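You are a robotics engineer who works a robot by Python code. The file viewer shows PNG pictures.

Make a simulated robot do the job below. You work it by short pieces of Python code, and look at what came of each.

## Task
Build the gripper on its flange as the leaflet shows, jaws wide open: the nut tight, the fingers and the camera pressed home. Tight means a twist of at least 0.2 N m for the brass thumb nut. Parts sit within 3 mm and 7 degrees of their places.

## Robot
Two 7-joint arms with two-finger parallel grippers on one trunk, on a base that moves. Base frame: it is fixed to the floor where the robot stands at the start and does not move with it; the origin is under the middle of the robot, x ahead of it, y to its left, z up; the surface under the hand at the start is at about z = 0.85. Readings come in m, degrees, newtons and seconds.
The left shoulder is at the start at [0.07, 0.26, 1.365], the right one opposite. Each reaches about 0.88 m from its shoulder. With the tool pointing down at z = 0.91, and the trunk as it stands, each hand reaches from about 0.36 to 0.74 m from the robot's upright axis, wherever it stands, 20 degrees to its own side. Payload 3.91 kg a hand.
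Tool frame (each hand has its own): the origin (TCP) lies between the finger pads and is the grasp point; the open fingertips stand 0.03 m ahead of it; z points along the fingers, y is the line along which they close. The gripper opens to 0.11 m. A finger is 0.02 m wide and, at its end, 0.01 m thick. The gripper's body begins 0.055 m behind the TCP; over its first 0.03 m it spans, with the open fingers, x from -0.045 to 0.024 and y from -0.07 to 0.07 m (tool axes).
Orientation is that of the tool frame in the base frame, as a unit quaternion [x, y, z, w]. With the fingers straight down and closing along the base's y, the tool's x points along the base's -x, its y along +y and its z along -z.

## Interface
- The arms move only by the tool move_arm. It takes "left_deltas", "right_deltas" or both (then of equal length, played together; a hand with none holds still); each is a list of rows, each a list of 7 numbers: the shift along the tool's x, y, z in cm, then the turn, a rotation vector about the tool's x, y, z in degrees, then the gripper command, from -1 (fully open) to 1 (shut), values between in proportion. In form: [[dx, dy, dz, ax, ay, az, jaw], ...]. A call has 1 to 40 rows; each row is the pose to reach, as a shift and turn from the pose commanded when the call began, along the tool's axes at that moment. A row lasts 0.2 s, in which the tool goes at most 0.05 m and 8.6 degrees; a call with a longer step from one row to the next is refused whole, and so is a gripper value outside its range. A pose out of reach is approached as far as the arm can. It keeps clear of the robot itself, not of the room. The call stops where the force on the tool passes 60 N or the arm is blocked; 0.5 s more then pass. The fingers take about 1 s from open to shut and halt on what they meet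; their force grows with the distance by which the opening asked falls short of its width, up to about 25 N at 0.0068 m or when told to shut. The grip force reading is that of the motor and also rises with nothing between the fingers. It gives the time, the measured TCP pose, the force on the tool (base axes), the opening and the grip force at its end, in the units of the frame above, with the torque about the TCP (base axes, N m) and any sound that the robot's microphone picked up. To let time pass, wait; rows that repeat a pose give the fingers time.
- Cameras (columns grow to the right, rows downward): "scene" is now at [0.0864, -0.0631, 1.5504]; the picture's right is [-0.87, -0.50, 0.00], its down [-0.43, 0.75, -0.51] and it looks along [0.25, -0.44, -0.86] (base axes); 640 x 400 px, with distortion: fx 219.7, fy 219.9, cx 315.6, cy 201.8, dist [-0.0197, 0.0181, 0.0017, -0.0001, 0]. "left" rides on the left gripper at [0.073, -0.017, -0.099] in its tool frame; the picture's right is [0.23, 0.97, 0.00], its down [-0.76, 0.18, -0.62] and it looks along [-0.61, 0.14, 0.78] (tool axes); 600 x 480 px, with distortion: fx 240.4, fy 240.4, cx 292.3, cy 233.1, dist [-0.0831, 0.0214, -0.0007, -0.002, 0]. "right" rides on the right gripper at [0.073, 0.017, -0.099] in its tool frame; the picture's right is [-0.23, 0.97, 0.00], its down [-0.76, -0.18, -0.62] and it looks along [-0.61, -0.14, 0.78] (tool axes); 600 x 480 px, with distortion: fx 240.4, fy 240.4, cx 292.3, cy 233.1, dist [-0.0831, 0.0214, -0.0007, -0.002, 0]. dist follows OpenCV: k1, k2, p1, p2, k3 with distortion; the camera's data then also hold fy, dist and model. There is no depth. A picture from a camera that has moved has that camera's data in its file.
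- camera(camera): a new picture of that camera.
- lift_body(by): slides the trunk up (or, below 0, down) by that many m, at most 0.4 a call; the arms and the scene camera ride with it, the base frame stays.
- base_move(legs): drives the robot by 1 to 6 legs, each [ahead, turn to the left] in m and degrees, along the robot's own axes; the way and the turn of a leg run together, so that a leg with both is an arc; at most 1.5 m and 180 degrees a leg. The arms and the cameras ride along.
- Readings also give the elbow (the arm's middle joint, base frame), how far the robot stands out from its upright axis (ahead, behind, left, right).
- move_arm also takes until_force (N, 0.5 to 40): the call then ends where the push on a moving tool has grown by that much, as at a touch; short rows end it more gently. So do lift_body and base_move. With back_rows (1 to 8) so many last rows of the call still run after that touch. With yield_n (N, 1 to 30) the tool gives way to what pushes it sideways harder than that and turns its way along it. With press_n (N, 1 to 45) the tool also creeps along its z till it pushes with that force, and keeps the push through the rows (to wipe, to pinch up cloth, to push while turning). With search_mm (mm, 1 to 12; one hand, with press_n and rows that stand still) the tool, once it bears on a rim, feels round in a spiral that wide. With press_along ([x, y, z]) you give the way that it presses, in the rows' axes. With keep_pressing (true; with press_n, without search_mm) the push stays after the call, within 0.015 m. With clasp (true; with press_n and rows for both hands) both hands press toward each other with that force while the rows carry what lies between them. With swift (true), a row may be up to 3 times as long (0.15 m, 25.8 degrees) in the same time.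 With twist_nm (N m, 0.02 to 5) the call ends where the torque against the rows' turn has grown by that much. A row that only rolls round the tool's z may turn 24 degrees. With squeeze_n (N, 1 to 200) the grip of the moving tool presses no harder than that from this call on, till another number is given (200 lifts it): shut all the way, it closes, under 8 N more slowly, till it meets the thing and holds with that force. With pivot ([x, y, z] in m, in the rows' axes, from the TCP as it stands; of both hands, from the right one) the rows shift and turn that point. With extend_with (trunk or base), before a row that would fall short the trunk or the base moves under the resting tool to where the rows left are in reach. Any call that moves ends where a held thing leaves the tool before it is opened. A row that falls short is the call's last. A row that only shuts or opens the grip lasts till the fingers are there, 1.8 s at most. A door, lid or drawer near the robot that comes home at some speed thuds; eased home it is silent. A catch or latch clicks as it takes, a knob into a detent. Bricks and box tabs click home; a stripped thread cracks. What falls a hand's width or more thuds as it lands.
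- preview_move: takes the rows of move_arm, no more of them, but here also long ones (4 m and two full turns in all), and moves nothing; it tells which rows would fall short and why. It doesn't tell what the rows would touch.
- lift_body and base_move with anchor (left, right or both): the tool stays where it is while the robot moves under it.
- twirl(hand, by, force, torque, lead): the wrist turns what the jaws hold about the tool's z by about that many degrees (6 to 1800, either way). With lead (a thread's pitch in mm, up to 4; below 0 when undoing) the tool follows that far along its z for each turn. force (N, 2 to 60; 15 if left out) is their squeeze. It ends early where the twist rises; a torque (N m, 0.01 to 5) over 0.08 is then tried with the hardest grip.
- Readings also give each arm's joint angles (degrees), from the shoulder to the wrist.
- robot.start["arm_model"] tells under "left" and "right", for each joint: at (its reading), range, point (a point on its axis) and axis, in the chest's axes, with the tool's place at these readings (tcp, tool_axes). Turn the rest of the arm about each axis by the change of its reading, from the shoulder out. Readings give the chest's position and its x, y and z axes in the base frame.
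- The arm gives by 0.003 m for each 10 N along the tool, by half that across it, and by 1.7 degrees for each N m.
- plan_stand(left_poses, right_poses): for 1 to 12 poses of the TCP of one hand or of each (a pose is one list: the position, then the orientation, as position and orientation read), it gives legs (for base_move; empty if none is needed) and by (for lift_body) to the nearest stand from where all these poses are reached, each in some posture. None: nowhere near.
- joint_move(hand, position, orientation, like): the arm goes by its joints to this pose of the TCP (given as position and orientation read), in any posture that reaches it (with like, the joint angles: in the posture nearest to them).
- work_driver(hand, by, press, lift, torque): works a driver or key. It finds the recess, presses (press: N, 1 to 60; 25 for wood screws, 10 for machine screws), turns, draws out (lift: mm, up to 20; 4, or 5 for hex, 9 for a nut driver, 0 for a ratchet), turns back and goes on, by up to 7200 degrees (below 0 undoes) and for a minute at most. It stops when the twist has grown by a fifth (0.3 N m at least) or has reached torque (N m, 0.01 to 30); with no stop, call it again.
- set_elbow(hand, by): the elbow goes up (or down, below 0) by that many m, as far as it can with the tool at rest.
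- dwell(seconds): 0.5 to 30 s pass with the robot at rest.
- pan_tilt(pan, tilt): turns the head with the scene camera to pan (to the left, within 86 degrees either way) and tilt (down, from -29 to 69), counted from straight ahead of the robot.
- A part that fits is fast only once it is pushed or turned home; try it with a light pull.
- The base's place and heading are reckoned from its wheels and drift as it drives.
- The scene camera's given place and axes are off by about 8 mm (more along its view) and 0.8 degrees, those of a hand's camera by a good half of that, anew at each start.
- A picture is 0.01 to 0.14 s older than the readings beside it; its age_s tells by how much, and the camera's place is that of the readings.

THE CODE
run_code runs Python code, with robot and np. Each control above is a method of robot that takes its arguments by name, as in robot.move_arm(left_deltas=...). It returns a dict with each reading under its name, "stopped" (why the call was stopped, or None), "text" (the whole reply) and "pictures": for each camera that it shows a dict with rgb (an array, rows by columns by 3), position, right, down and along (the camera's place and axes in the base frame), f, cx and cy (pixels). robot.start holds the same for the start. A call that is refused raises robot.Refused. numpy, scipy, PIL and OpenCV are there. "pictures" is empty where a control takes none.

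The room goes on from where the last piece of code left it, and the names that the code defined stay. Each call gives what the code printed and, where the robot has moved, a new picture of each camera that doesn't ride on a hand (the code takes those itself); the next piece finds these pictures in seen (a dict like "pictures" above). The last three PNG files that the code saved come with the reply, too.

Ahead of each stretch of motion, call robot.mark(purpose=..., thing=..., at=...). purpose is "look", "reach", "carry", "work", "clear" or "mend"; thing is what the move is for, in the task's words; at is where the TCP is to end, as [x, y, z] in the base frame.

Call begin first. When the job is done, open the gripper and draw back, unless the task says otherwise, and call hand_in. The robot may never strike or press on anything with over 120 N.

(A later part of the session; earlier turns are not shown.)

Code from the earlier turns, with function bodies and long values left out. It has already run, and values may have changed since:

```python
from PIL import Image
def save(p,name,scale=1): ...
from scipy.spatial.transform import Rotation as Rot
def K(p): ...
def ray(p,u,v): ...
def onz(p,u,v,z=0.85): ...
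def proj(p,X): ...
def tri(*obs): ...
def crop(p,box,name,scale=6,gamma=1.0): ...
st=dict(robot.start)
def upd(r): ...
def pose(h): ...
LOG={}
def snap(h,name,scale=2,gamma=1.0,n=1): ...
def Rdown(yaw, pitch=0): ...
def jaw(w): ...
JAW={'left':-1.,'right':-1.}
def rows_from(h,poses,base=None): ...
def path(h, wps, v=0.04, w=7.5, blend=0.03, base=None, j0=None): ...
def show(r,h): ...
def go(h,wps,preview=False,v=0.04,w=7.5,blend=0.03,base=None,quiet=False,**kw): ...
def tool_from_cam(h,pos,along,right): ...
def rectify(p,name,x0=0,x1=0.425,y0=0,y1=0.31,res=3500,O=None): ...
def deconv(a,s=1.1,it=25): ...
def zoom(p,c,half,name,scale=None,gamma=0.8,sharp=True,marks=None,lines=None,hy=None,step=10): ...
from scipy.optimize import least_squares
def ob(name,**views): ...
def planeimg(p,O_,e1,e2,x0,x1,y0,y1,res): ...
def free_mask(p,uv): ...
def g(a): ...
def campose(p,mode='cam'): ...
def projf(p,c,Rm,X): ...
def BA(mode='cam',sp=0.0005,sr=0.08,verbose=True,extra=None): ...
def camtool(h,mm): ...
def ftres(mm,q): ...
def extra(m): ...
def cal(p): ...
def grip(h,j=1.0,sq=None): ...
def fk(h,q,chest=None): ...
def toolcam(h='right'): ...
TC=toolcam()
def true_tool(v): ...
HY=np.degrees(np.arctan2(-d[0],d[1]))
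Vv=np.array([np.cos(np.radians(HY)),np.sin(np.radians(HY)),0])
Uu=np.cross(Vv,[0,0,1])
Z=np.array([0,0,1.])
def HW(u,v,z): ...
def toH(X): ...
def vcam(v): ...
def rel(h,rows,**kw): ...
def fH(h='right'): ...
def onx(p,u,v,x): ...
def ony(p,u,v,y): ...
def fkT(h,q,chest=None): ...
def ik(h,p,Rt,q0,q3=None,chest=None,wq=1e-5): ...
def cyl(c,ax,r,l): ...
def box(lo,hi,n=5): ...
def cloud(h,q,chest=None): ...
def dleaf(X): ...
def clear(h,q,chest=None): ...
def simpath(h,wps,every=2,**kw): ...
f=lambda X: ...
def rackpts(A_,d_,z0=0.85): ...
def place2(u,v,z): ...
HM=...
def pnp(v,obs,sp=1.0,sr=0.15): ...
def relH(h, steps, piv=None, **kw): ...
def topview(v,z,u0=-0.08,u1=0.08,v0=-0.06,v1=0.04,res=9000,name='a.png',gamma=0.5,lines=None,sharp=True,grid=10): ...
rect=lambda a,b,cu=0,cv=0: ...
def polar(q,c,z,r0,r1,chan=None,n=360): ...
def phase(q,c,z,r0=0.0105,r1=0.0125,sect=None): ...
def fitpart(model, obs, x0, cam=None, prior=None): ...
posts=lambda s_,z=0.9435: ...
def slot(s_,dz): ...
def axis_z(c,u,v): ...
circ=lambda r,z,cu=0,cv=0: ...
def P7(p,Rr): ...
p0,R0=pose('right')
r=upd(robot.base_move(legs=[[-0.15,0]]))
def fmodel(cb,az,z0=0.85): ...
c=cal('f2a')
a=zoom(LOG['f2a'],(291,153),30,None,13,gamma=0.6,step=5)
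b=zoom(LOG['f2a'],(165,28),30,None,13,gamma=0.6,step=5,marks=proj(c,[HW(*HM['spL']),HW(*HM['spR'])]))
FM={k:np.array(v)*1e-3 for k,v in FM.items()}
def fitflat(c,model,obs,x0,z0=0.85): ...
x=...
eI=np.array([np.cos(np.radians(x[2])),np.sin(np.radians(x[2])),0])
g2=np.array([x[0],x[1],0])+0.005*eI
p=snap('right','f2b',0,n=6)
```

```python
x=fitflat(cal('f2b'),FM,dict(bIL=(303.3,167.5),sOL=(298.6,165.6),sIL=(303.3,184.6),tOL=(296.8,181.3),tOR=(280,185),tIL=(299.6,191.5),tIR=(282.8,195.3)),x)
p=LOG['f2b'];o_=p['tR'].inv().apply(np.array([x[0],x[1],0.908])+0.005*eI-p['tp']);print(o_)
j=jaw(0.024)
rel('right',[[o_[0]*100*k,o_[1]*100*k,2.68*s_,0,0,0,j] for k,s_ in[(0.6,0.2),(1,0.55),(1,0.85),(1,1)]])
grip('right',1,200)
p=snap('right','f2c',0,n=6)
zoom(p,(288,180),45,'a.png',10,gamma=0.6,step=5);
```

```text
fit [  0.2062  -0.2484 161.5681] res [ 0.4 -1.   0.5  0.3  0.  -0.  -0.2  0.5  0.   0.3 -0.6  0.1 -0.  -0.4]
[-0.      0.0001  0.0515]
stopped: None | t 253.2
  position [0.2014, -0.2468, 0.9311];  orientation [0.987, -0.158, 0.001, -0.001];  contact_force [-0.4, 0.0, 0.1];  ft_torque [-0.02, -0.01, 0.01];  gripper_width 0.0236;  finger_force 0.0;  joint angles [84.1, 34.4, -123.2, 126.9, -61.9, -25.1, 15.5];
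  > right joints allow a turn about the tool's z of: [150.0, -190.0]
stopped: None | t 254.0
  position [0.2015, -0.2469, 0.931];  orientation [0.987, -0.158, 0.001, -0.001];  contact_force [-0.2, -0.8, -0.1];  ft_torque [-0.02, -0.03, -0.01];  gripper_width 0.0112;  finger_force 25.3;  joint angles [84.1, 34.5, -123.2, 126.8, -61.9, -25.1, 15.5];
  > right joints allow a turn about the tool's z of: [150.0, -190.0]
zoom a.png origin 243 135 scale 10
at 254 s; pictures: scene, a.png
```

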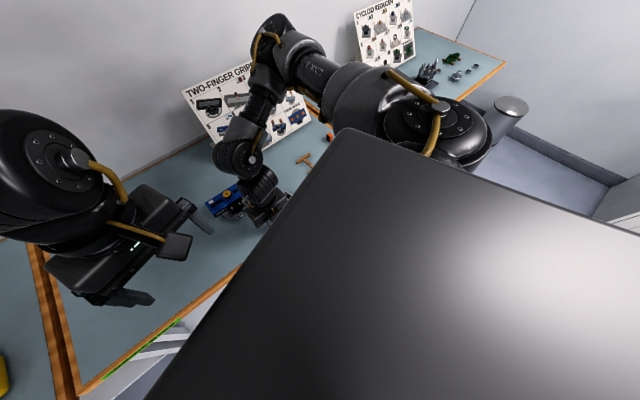

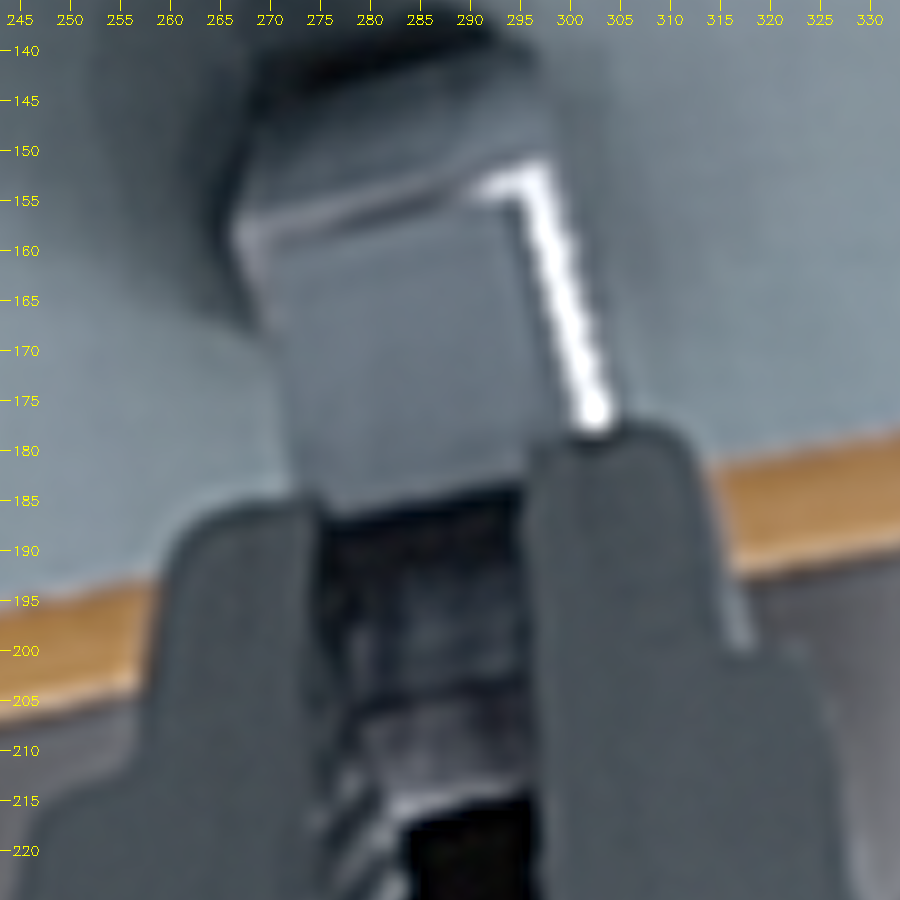

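```python
p=LOG['f2c'];x=fitflat(cal('f2c'),FM,dict(bOL=(297.7,150.6),bOR=(266,157),tIR=(281.8,217)),x)
f_t=p['tR'].inv().apply(np.array([x[0],x[1],0.85])-p['tp']);f_R=p['tR'].inv()*Rot.from_euler('z',x[2],degrees=True);print(f_t,f_R.as_euler('zyx',degrees=True))
DR=-0.0012*Vv+0.0003*Uu
Rp=Rdown(HY+90);tp=HW(0.0528,0,0.9555)+DR-Rp.apply(f_t)
p0,R0=pose('right')
wps=[(p0+[0.004,0,0.06],R0,1),(np.array([0.28,-0.275,1.05]),Rdown(110),1),(tp+[0,0,0.016],Rp,1),(tp,Rp,1)]
r=go('right',wps,preview=True,blend=0.015)
def fhand(): return [proj(TC,f_t+f_R.apply(l-[0,0,0])) for l in fmodel([0,0],0,0)]
if 'every row' in r['text']:
    robot.mark(purpose='carry',thing='first finger',at=[float(x) for x in tp-[0,0,0.029]])
    go('right',wps,blend=0.015)
    p=snap('right','f2d',0,n=8)
    zoom(p,(285,160),60,'a.png',9,gamma=0.55,step=5,marks=proj(cal(p),[HW(*HM[k]) for k in HM if k[0] in 'phs']+posts(1,0.9475)));
```

```text
fit [  0.208   -0.2489 162.7245] res [ 0.1 -0.5  0.6  0.9 -0.6 -0.4]
[0.0066 0.     0.081 ] [-179.0857    0.0951  179.8687]
17 every row is in reach
stopped: None | t 257.9
  position [0.3629, -0.2904, 1.0357];  orientation [-0.579, 0.815, 0.0, 0.001];  contact_force [-0.3, -0.5, -0.7];  ft_torque [0.01, -0.03, 0.04];  gripper_width 0.0112;  finger_force 24.8;  joint angles [99.7, 36.8, -117.2, 103.0, -67.6, 2.9, 84.0];
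  > right joints allow a turn about the tool's z of: [90.0, -260.0]
zoom a.png origin 225 100 scale 9
at 258 s; pictures: scene, a.png
```

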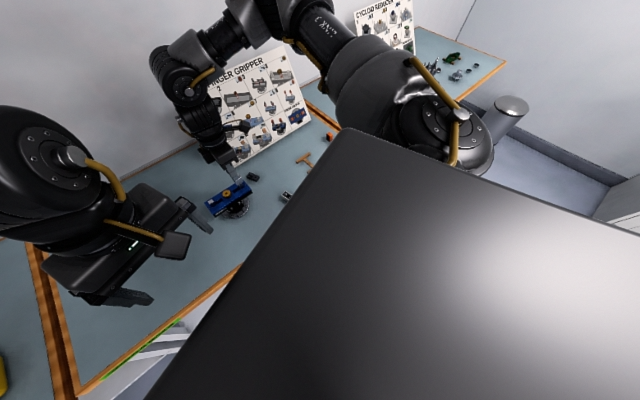

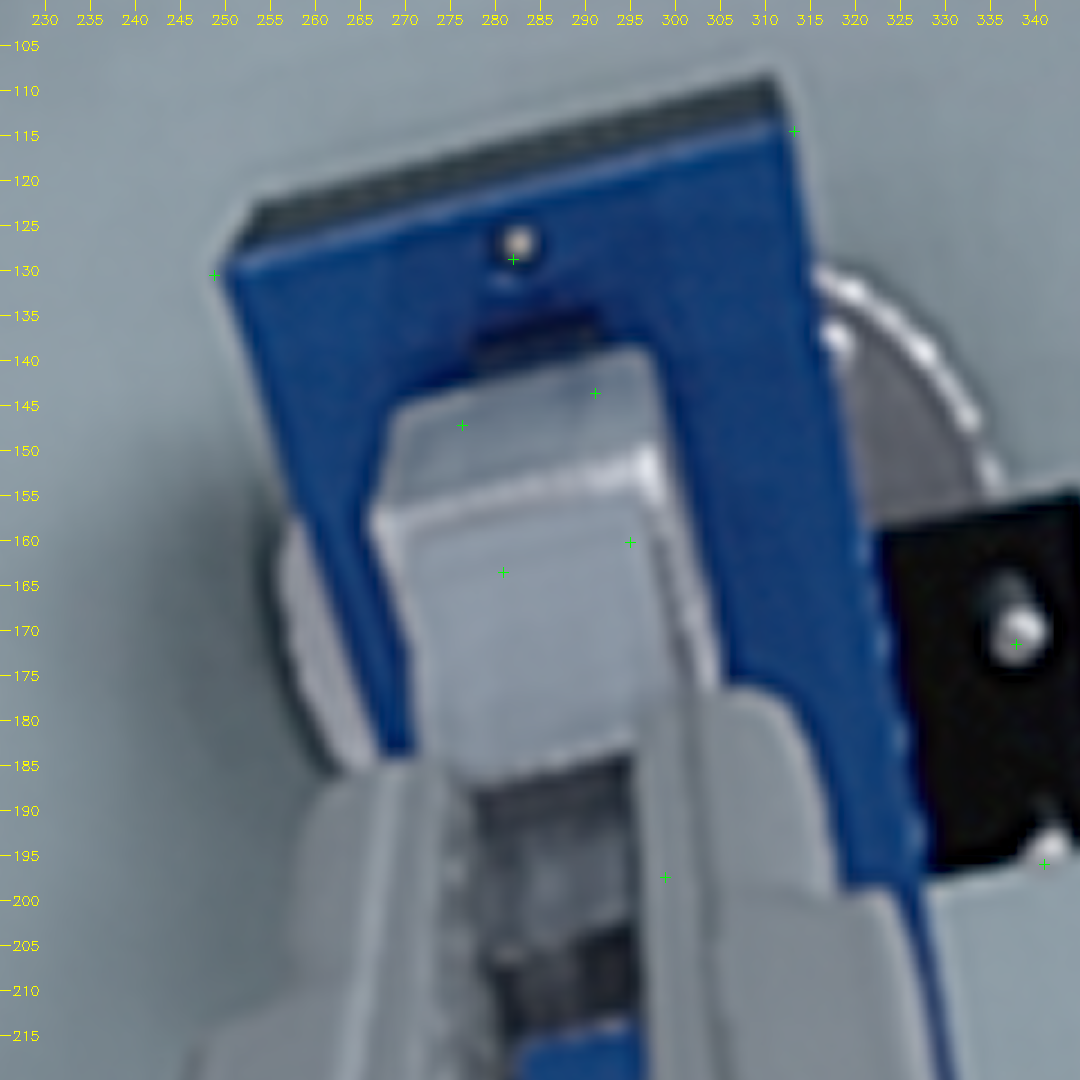

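```python
t,Rr=pnp('f2d',dict(pFR=(249,129.5),pNR=(312.8,113),hR=(282.6,127.2),spR=(338.3,170.2),spL=(341.3,194.7)),sp=2,sr=0.2)
f_t,f_R=fitpart(FM,dict(gOL=(297.4,137.8),gOR=(268.5,145),bOL=(298,150),bOR=(265.8,157.2),tOR=(278.5,207.2),tIR=(281.5,216.3)),(f_t,f_R),prior=[1.5,1,0.7,0.5,1,1])
e=toH(t+Rr.apply(f_t));Rw=Rr*f_R;ai=Rw.apply([1,0,0]);yawerr=np.degrees(np.arctan2(ai[1],ai[0]))-(HY+90)
print('socket',e,'yaw err',yawerr,'up',Rw.apply([0,0,1]))
zoom(LOG['f2d'],(285,160),60,'a.png',9,gamma=0.55,step=5,lines=fhand()[:2]);
```

```text
pnp d [ 0.66  0.63  0.94  0.01 -0.01 -0.1 ] res [-0.  -0.2  0.6  0.1 -0.4  0.2 -0.2  0.  -0.1  0.1]
part d [ 0.65 -0.03 -0.25  0.23  0.77  0.25] rms 0.47
socket [ 0.0533 -0.0006  0.9559] yaw err 0.6341656486756051 up [0.0005 0.0104 0.9999]
zoom a.png origin 225 100 scale 9
at 258 s; pictures: a.png
```

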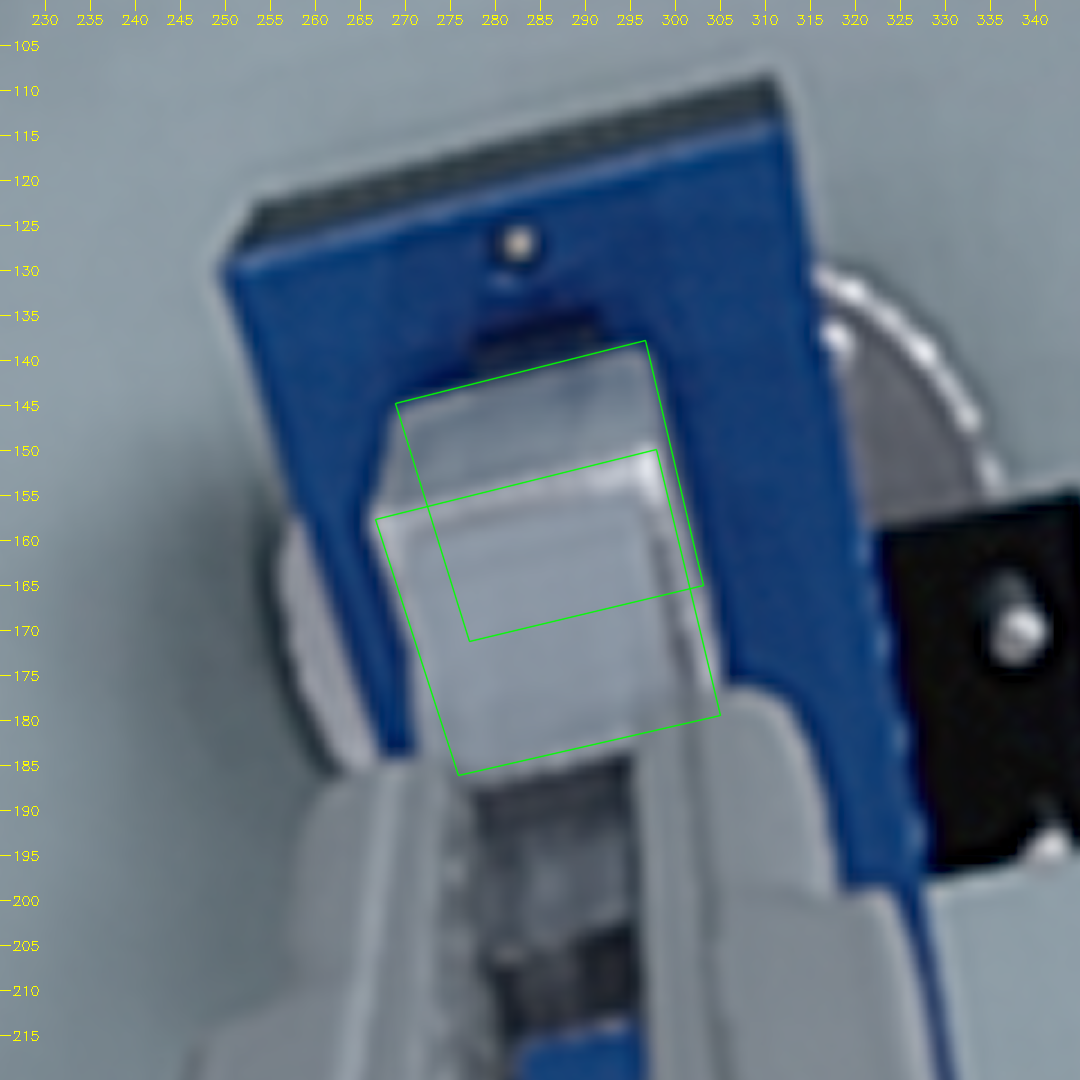

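```python
relH('right',[(-0.2,0.4,-2,-0.2,1),(-0.3,0.6,-4.5,-0.4,1)]+[(-0.3,0.6,-z,-0.4,1) for z in[6.5,8,9.5,11,13,16,19,22,25,27.5,29.5,31,32.5]],until_force=4)
p=snap('right','f2e',0,n=8)
zoom(p,(285,160),60,'a.png',9,gamma=0.55,step=5,lines=fhand()[:2]);
```

```text
stopped: stopped in row 15 (right hand): the force on the tool changed by as much as was asked; the commanded pose now lies on the row's line, as far along as the tool got | t 261.5
  position [0.3638, -0.2885, 1.0079];  orientation [-0.576, 0.817, -0.001, 0.0];  contact_force [0.0, -0.1, 0.3];  ft_torque [-0.02, -0.09, 0.05];  gripper_width 0.0112;  finger_force 24.9;  joint angles [96.2, 36.3, -117.5, 100.7, -65.7, 0.6, 82.9];
  > right joints allow a turn about the tool's z of: [90.0, -260.0]
  > heard: snap
  > stopped in row 15 (right hand): the force on the tool changed by as much as was asked; the commanded pose now lies on the row's line, as far along as the tool got
  H pos [  44.9   -0.8 1007.9] force UVz [0.1 0.  0.3]
zoom a.png origin 225 100 scale 9
at 262 s; pictures: scene, a.png
```

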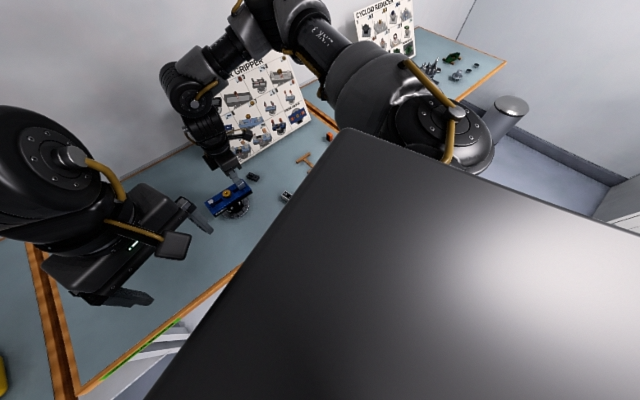

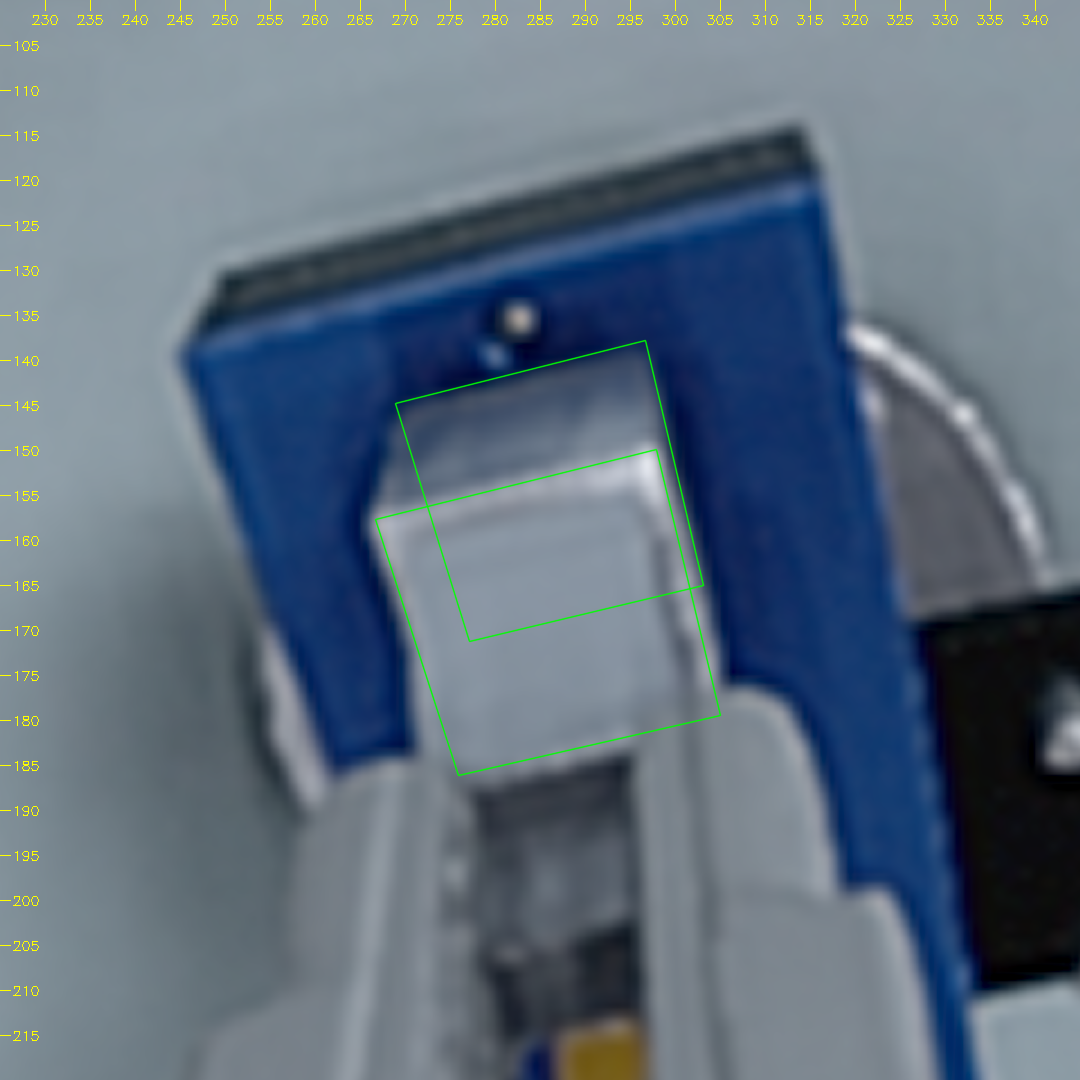

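```python
robot.mark(purpose='work',thing='first finger',at=[0.3638,-0.2885,1.006])
rel('right',[[0,0,0,0,0,0,1]]*6,press_n=16)
print(toH(st['right_position']),fH())
p=snap('right','f2f',0,n=4)
rel('right',[[0,0,-z,0,0,0,1] for z in[0.1,0.2,0.3,0.4,0.5,0.6,0.7,0.8]],until_force=4 if fH()[2]<3 else float(min(40,fH()[2]+4)))
print(toH(st['right_position']),fH())
p=snap('right','f2g',0,n=4)
a=zoom(LOG['f2f'],(285,160),45,None,8,gamma=0.55,hy=60,lines=fhand()[:2]);b=zoom(p,(285,160),45,None,8,gamma=0.55,hy=60,lines=fhand()[:2]);Image.fromarray(np.hstack([a,b])).save('a.png')
```

```text
stopped: None | t 262.9
  position [0.3637, -0.2883, 1.0078];  orientation [-0.576, 0.817, -0.001, 0.0];  contact_force [-0.6, -1.4, 16.9];  ft_torque [-0.06, 0.06, 0.0];  gripper_width 0.0112;  finger_force 24.7;  joint angles [96.0, 36.2, -117.4, 100.4, -65.7, 0.5, 82.8];
  > right joints allow a turn about the tool's z of: [90.0, -260.0]
[ 0.0447 -0.001   1.0078] [ 1.5196 -0.1037 16.9   ]
stopped: None | t 265.3
  position [0.3627, -0.2891, 1.0081];  orientation [-0.576, 0.817, -0.001, 0.0];  contact_force [-0.5, -0.9, -2.6];  ft_torque [-0.01, -0.02, 0.01];  gripper_width 0.0112;  finger_force 24.7;  joint angles [96.2, 36.3, -117.2, 101.0, -66.0, 0.5, 83.1];
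  > right joints allow a turn about the tool's z of: [90.0, -260.0]
[ 0.0458 -0.0017  1.0081] [ 1.0147 -0.1745 -2.6   ]
zoom None origin 240 100 scale 8
zoom None origin 240 100 scale 8
at 265 s; pictures: scene, a.png
```

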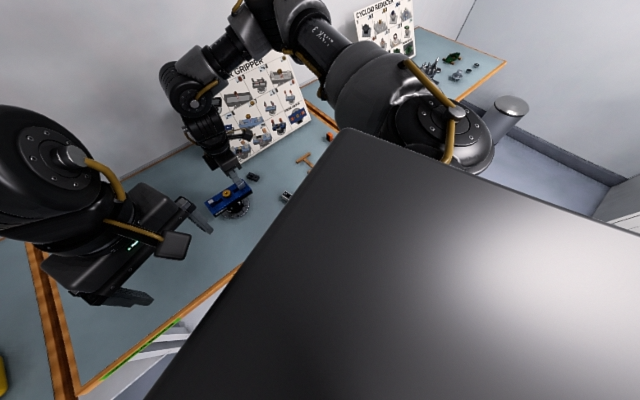

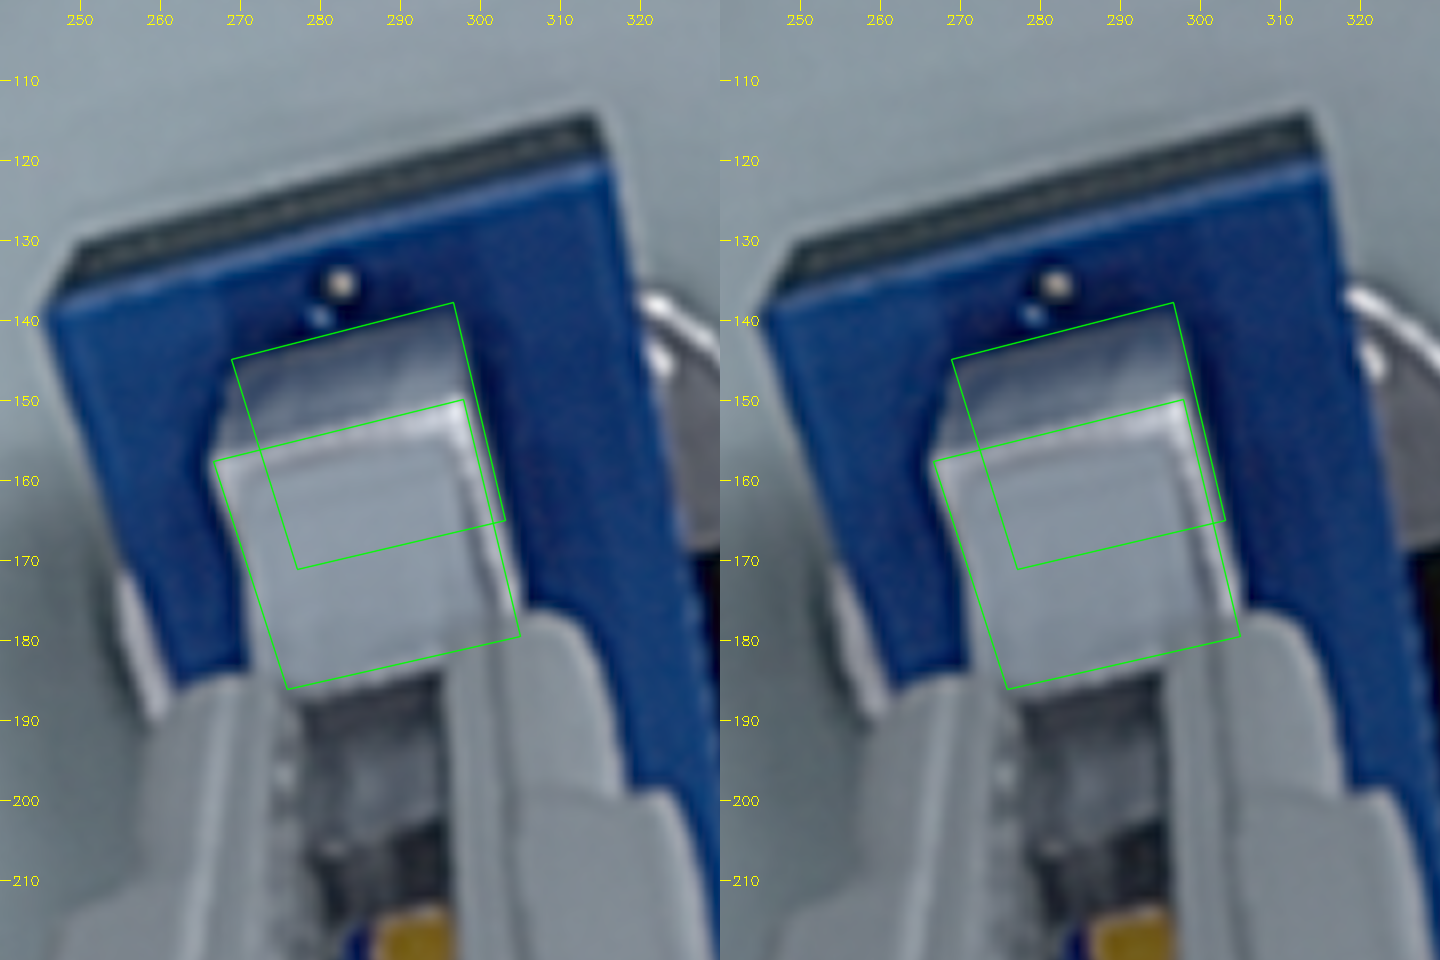

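```python
robot.mark(purpose='clear',thing='first finger',at=[0.363,-0.289,1.045])
grip('right',jaw(0.024))
eI1=np.array([np.cos(np.radians(-123)),np.sin(np.radians(-123)),0]);g1=np.array([0.1862,-0.6773,0])+0.005*eI1+DR
p0,R0=pose('right')
wps=[(p0+[0,0,0.04],R0,jaw(0.024)),(np.array([0.24,-0.56,1.03]),Rdown(60),jaw(0.03)),(g1+[0,0,0.99],Rdown(57),jaw(0.03)),(g1+[0,0,0.958],Rdown(57),jaw(0.03))]
simpath('right',wps,blend=0.015)
r=go('right',wps,preview=True,blend=0.015)
if 'every row' in r['text']:
    robot.mark(purpose='reach',thing='second finger',at=[float(v) for v in g1+[0,0,0.931]])
    go('right',wps,blend=0.015)
    p=snap('right','f1a',0,n=6)
    zoom(p,(286,175),45,'a.png',11,gamma=0.6,step=5,lines=[proj(cal(p),l) for l in fmodel(g1-0.005*eI1,-123)]);
    crop(p,(0,0,600,300),'b.png',2,0.7)
```

```text
stopped: None | t 266.1
  position [0.3633, -0.289, 1.0093];  orientation [-0.576, 0.817, -0.001, 0.0];  contact_force [-0.4, -0.1, 0.1];  ft_torque [-0.01, 0.01, 0.02];  gripper_width 0.0239;  finger_force 0.0;  joint angles [96.2, 36.4, -117.1, 101.2, -66.1, 0.5, 83.2];
  > right joints allow a turn about the tool's z of: [90.0, -260.0]
15 end q [  99.   85. -129.   84.  -60.    4.   33.] leaflet {'hand': 165, 'neck': 217, 'j6': 239, 'j5': 254, 'fore': 283, 'elbow': 340} wall 354
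15 every row is in reach
stopped: None | t 269.7
  position [0.1834, -0.6808, 0.9568];  orientation [-0.478, 0.878, 0.0, 0.0];  contact_force [-0.4, -0.5, 0.0];  ft_torque [0.0, -0.02, -0.01];  gripper_width 0.0302;  finger_force 0.0;  joint angles [99.3, 84.1, -129.6, 83.3, -60.0, 4.4, 32.7];
  > right joints allow a turn about the tool's z of: [140.0, -200.0]
zoom a.png origin 241 130 scale 11
at 270 s; pictures: scene, a.png, b.png
```

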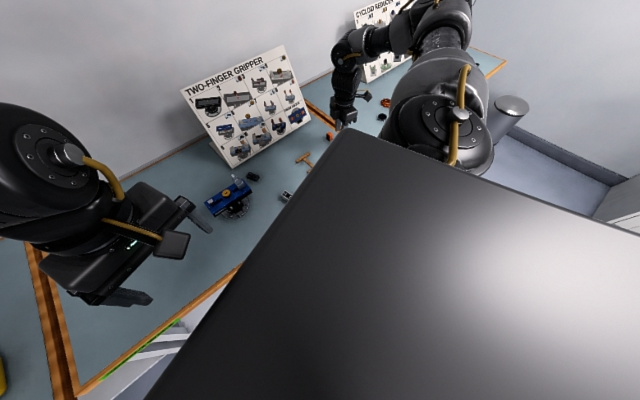

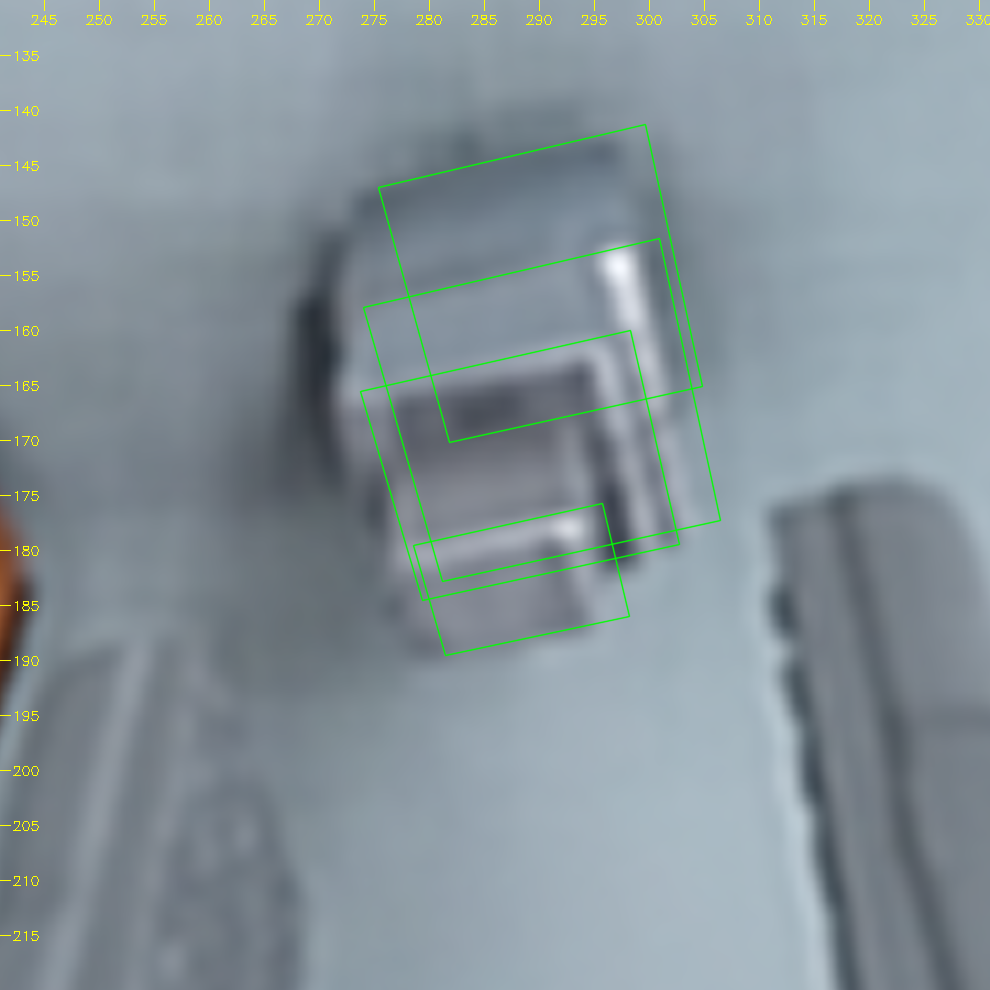

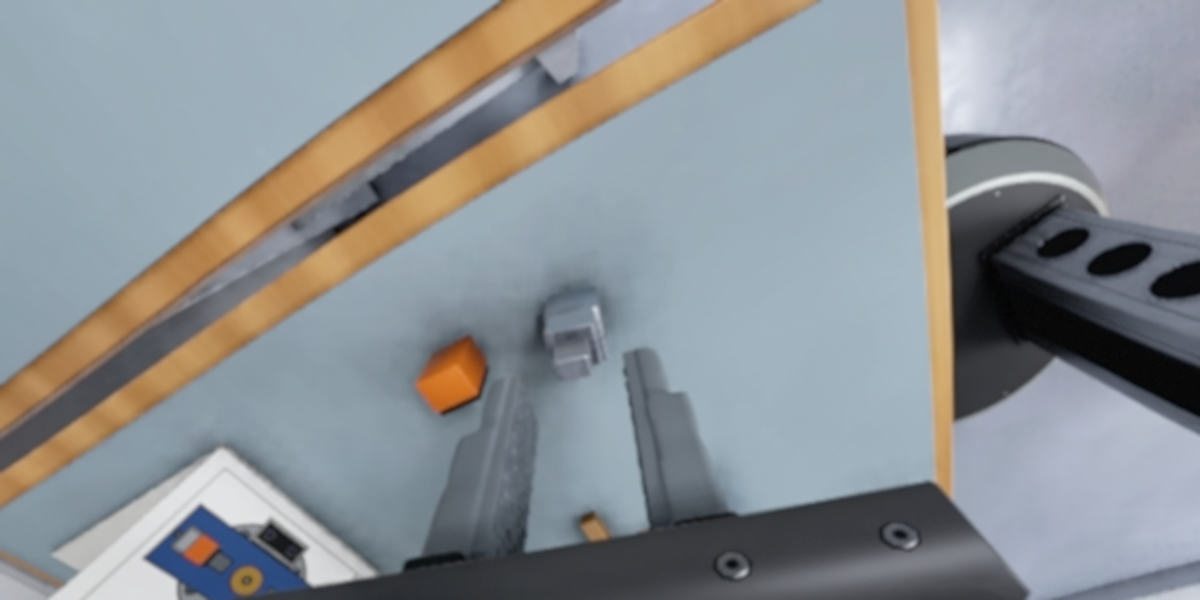

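```python
import inspect
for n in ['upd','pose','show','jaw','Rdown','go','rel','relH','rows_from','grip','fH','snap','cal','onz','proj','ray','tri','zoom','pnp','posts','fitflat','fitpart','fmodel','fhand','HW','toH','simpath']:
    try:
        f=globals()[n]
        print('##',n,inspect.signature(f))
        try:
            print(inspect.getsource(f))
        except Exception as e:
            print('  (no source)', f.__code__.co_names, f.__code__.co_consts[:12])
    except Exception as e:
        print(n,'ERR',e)
print(FM); print(HM); print(list(LOG.keys()))
print(pose('right'))
```

```text
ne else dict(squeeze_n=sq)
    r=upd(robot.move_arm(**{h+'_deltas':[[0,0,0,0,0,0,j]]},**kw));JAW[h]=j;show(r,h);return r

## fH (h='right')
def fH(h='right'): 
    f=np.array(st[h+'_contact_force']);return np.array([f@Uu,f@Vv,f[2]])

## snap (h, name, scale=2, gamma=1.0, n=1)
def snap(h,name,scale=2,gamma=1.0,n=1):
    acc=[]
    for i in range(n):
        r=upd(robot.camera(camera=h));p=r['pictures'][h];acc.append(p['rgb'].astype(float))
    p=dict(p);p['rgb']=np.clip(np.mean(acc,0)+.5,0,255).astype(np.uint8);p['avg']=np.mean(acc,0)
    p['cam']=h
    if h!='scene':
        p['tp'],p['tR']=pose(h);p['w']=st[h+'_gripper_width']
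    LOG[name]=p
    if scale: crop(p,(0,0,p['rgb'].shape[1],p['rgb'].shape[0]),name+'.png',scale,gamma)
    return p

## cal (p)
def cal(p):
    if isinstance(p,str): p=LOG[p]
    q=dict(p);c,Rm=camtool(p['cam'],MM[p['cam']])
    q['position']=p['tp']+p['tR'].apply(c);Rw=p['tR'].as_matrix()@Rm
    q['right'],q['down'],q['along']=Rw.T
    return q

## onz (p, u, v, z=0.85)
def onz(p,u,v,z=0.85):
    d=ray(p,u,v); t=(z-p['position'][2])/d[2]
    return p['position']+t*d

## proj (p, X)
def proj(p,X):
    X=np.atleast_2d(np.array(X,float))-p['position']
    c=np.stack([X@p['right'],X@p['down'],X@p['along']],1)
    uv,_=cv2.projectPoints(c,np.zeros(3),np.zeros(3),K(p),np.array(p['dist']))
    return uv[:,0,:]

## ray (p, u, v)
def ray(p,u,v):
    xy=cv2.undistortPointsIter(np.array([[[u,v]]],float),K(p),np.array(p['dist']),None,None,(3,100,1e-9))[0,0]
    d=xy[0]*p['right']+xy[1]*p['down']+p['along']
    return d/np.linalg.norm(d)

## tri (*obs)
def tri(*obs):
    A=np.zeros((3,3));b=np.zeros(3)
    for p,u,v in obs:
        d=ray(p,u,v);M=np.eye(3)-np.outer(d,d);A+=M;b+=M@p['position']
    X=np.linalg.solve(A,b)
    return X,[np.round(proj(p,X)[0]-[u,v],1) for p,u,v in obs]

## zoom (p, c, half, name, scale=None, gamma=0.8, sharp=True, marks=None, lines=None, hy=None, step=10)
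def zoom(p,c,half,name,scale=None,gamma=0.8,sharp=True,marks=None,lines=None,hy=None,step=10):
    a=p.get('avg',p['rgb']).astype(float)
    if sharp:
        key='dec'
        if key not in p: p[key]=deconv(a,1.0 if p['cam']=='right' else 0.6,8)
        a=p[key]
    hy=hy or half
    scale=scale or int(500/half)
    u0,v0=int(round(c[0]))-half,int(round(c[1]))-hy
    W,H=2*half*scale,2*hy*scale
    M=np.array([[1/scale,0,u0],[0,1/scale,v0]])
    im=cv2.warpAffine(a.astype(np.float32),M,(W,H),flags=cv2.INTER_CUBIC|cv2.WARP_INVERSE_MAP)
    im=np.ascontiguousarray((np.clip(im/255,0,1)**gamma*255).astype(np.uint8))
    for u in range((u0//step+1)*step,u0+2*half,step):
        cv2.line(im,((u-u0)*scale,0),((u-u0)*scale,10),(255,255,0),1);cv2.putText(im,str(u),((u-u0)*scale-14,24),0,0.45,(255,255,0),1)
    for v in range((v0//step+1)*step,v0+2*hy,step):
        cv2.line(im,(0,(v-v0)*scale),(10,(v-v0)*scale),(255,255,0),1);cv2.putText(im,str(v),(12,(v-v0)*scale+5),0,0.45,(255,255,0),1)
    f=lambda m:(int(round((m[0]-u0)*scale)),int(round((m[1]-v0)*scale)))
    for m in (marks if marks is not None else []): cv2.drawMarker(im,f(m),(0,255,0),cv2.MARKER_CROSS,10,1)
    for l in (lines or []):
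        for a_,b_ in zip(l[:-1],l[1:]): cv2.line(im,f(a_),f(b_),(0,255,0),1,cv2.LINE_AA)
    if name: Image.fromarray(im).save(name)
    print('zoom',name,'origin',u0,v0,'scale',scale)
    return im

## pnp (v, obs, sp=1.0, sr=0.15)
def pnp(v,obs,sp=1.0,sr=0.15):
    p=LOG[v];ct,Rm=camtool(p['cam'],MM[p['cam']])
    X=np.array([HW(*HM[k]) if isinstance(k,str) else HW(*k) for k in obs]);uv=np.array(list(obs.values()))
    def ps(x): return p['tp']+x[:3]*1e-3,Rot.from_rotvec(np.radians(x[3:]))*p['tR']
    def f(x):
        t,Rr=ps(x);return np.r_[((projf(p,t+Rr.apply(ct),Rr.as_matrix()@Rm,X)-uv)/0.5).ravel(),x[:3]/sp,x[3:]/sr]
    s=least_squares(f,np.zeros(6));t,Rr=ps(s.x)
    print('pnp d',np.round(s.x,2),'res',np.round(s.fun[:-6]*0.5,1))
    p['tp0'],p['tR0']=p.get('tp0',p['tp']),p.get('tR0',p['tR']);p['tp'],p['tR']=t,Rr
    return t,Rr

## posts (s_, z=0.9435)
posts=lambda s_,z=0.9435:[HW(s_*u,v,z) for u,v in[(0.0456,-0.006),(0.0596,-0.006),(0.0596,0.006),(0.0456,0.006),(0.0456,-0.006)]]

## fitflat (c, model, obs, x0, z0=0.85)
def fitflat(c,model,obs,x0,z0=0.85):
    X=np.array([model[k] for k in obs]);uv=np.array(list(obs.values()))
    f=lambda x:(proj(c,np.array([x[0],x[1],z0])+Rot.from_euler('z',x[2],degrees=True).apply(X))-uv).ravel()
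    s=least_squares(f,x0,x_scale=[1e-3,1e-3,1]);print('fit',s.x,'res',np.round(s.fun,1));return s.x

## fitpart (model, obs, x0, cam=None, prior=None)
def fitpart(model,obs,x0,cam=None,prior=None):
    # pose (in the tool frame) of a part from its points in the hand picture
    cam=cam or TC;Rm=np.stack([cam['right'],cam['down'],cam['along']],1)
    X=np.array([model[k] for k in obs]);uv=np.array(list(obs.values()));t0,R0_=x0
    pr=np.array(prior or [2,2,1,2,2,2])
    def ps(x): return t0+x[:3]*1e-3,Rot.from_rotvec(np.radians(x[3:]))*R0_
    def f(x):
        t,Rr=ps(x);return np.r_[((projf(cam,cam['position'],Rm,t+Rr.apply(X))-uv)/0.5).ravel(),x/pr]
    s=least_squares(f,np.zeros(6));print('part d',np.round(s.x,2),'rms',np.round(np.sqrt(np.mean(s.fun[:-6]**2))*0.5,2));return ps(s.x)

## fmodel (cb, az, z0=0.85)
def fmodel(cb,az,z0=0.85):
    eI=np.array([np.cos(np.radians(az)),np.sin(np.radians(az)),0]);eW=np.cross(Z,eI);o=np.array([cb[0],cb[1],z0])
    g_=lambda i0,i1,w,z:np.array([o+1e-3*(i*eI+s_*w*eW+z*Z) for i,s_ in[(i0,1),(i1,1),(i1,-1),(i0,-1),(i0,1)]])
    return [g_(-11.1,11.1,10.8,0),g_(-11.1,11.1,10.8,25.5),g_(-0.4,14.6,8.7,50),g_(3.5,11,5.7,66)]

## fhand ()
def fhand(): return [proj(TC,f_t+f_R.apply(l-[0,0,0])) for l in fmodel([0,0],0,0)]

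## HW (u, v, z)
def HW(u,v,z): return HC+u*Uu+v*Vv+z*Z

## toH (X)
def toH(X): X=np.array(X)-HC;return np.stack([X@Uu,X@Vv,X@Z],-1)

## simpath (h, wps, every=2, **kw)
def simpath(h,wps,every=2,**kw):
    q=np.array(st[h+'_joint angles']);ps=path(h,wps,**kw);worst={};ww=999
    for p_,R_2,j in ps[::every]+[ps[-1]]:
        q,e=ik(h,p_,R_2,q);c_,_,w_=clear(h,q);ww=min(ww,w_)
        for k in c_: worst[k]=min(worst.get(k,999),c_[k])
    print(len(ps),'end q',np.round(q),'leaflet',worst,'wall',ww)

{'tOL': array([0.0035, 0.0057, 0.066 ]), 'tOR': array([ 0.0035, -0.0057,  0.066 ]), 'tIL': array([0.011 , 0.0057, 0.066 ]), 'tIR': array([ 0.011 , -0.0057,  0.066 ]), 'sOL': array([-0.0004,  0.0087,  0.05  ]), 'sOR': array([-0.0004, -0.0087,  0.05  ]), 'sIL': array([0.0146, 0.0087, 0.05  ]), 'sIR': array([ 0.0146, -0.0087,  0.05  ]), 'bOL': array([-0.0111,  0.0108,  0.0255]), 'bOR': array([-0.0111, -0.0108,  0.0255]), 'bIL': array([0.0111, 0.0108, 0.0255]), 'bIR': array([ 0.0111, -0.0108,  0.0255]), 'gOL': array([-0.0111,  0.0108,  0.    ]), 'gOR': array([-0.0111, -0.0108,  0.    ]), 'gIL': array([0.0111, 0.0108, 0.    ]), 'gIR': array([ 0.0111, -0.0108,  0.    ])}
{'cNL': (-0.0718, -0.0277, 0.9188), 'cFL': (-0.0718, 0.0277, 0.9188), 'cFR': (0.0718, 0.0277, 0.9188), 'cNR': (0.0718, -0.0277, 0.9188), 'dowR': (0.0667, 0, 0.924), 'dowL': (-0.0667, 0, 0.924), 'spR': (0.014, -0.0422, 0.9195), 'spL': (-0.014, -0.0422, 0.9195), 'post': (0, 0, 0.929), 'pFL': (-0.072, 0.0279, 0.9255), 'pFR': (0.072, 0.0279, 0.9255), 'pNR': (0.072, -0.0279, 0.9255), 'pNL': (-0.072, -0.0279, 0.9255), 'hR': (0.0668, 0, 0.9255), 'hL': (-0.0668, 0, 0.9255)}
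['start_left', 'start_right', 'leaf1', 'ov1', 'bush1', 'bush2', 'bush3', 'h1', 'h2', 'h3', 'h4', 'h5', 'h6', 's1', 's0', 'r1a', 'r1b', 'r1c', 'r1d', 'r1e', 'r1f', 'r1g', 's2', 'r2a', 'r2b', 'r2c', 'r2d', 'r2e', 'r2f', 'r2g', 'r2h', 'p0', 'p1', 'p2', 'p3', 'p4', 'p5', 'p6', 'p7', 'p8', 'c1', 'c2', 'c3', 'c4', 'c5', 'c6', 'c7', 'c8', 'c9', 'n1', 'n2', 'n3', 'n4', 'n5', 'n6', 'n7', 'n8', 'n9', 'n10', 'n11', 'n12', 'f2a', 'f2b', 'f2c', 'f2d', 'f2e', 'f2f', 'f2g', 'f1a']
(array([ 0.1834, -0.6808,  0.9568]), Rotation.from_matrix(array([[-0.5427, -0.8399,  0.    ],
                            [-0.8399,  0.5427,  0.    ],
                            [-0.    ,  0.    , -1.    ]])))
at 270 s; pictures: none, as the robot has not moved
```

```python
print(f_t,f_R.as_matrix().round(3),g1,eI1,DR,JAW)
print(TC)
```

```text
[0.0073 0.     0.0808] [[-1.     0.012 -0.012]
 [ 0.012  1.     0.002]
 [ 0.012  0.002 -1.   ]] [ 0.1822 -0.6814  0.    ] [-0.5446 -0.8387  0.    ] [-0.0012  0.0001  0.    ] {'left': -1.0, 'right': 0.4545454545454546}
{'position': array([ 0.073 ,  0.0179, -0.1021]), 'right': array([-0.229 ,  0.9734, -0.0116]), 'down': array([-0.76  , -0.1862, -0.6227]), 'along': array([-0.6082, -0.1337,  0.7823]), 'f': 240.4, 'cx': 292.3, 'cy': 233.1, 'fy': 240.4, 'dist': array([-0.0831,  0.0214, -0.0007, -0.002 ,  0.    ]), 'model': 'radial', 'age_s': 0.041, 'rgb': array([[[143, 166, 180],
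        [143, 166, 180],
        [142, 164, 179],
        ...,
        [ 97, 113, 127],
        [ 99, 115, 128],
        [ 99, 116, 128]],

       [[143, 166, 180],
        [143, 165, 179],
        [142, 164, 179],
        ...,
        [ 99, 116, 129],
        [ 98, 115, 127],
        [ 99, 116, 128]],

       [[142, 164, 179],
        [142, 165, 179],
        [144, 167, 181],
        ...,
        [ 98, 114, 128],
        [ 97, 114, 127],
        [ 97, 113, 126]],

       ...,

       [[ 66,  68,  74],
        [ 64,  65,  71],
        [ 60,  61,  67],
        ...,
        [ 34,  34,  37],
        [ 33,  34,  36],
        [ 33,  34,  36]],

       [[ 62,  64,  70],
        [ 60,  62,  67],
        [ 57,  58,  63],
        ...,
        [ 32,  32,  35],
        [ 32,  33,  35],
        [ 33,  33,  36]],

       [[ 59,  62,  68],
        [ 58,  59,  64],
        [ 54,  56,  60],
        ...,
        [ 32,  32,  36],
        [ 32,  32,  35],
        [ 32,  31,  35]]], shape=(480, 600, 3), dtype=uint8), 'tp': array([ 0.3305, -0.4719,  1.2272]), 'tR': Rotation.from_matrix(array([[-1.   ,  0.002,  0.   ],
                            [ 0.002,  1.   ,  0.   ],
                            [ 0.   ,  0.   , -1.   ]])), 'cam': 'right', 'w': 0.11, 'dec': array([[[143.3764, 167.15  , 180.6871],
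        [143.0982, 166.2127, 179.9282],
        [141.8954, 163.1978, 178.5906],
        ...,
        [ 96.576 , 111.3248, 126.033 ],
        [ 99.2725, 114.5985, 127.893 ],
        [ 99.9404, 117.3842, 128.7718]],

       [[143.0966, 166.1039, 180.0687],
        [143.1696, 164.7402, 178.6517],
        [142.0402, 163.5042, 178.8627],
        ...,
        [ 99.3176, 116.1701, 129.295 ],
        [ 98.2343, 115.4833, 127.0327],
        [ 99.3832, 116.951 , 128.1551]],

       [[141.7633, 163.2617, 178.6678],
        [142.0417, 164.8281, 178.8387],
        [144.3128, 167.6077, 181.4485],
        ...,
        [ 98.3845, 114.1767, 128.9499],
        [ 96.3187, 113.5618, 126.5859],
        [ 96.2912, 112.3227, 125.2689]],

       ...,

       [[ 65.1983,  67.4085,  73.2074],
        [ 63.8543,  64.2815,  70.3764],
        [ 60.3896,  60.4789,  67.2527],
        ...,
        [ 34.2046,  33.9799,  36.6954],
        [ 32.2671,  33.8108,  35.0103],
        [ 32.5429,  34.0058,  35.3924]],

       [[ 62.7506,  65.2637,  71.4048],
        [ 60.8912,  62.4668,  67.3688],
        [ 57.1711,  57.5231,  62.6519],
        ...,
        [ 31.5865,  31.6501,  34.4752],
        [ 31.0376,  32.6083,  34.0665],
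        [ 32.7135,  32.6558,  35.7009]],

       [[ 58.7071,  62.6064,  69.2769],
        [ 57.397 ,  58.1247,  62.839 ],
        [ 51.9817,  53.9103,  56.9199],
        ...,
        [ 31.6161,  31.6265,  36.0054],
        [ 31.4897,  31.5126,  34.733 ],
        [ 32.102 ,  29.9985,  34.99  ]]], shape=(480, 600, 3))}
at 270 s; pictures: none, as the robot has not moved
```

```python
c=cal('f1a')
zoom(LOG['f1a'],(290,185),70,'a.png',lines=[proj(c,l) for l in fmodel(g1,-123)])
crop(LOG['f1a'],(0,0,600,480),'b.png',2,0.8)
obs={'tIL':(276.5,179.7),'tIR':(294,176.3),'tOR':(295.5,187.5),'tOL':(278.5,190.3)}
for k in FM: print(k,proj(c,np.array([g1[0],g1[1],0.85])+Rot.from_euler('z',-123,degrees=True).apply(FM[k])).round(1))
```

```text
zoom a.png origin 220 115 scale 7
tOL [[279.5 182.9]]
tOR [[296.6 179.2]]
tIL [[276.5 172.5]]
tIR [[294.  168.6]]
sOL [[277.6 178.4]]
sOR [[301.3 173.2]]
sIL [[271.8 158.8]]
sIR [[296.7 153.1]]
bOL [[279.6 177.4]]
bOR [[305.3 171.8]]
bIL [[272.2 151.8]]
bIR [[299.5 145.4]]
gOL [[280.5 165.2]]
gOR [[303.7 160. ]]
gIL [[273.8 141.4]]
gIR [[298.4 135.6]]
at 270 s; pictures: a.png, b.png
```

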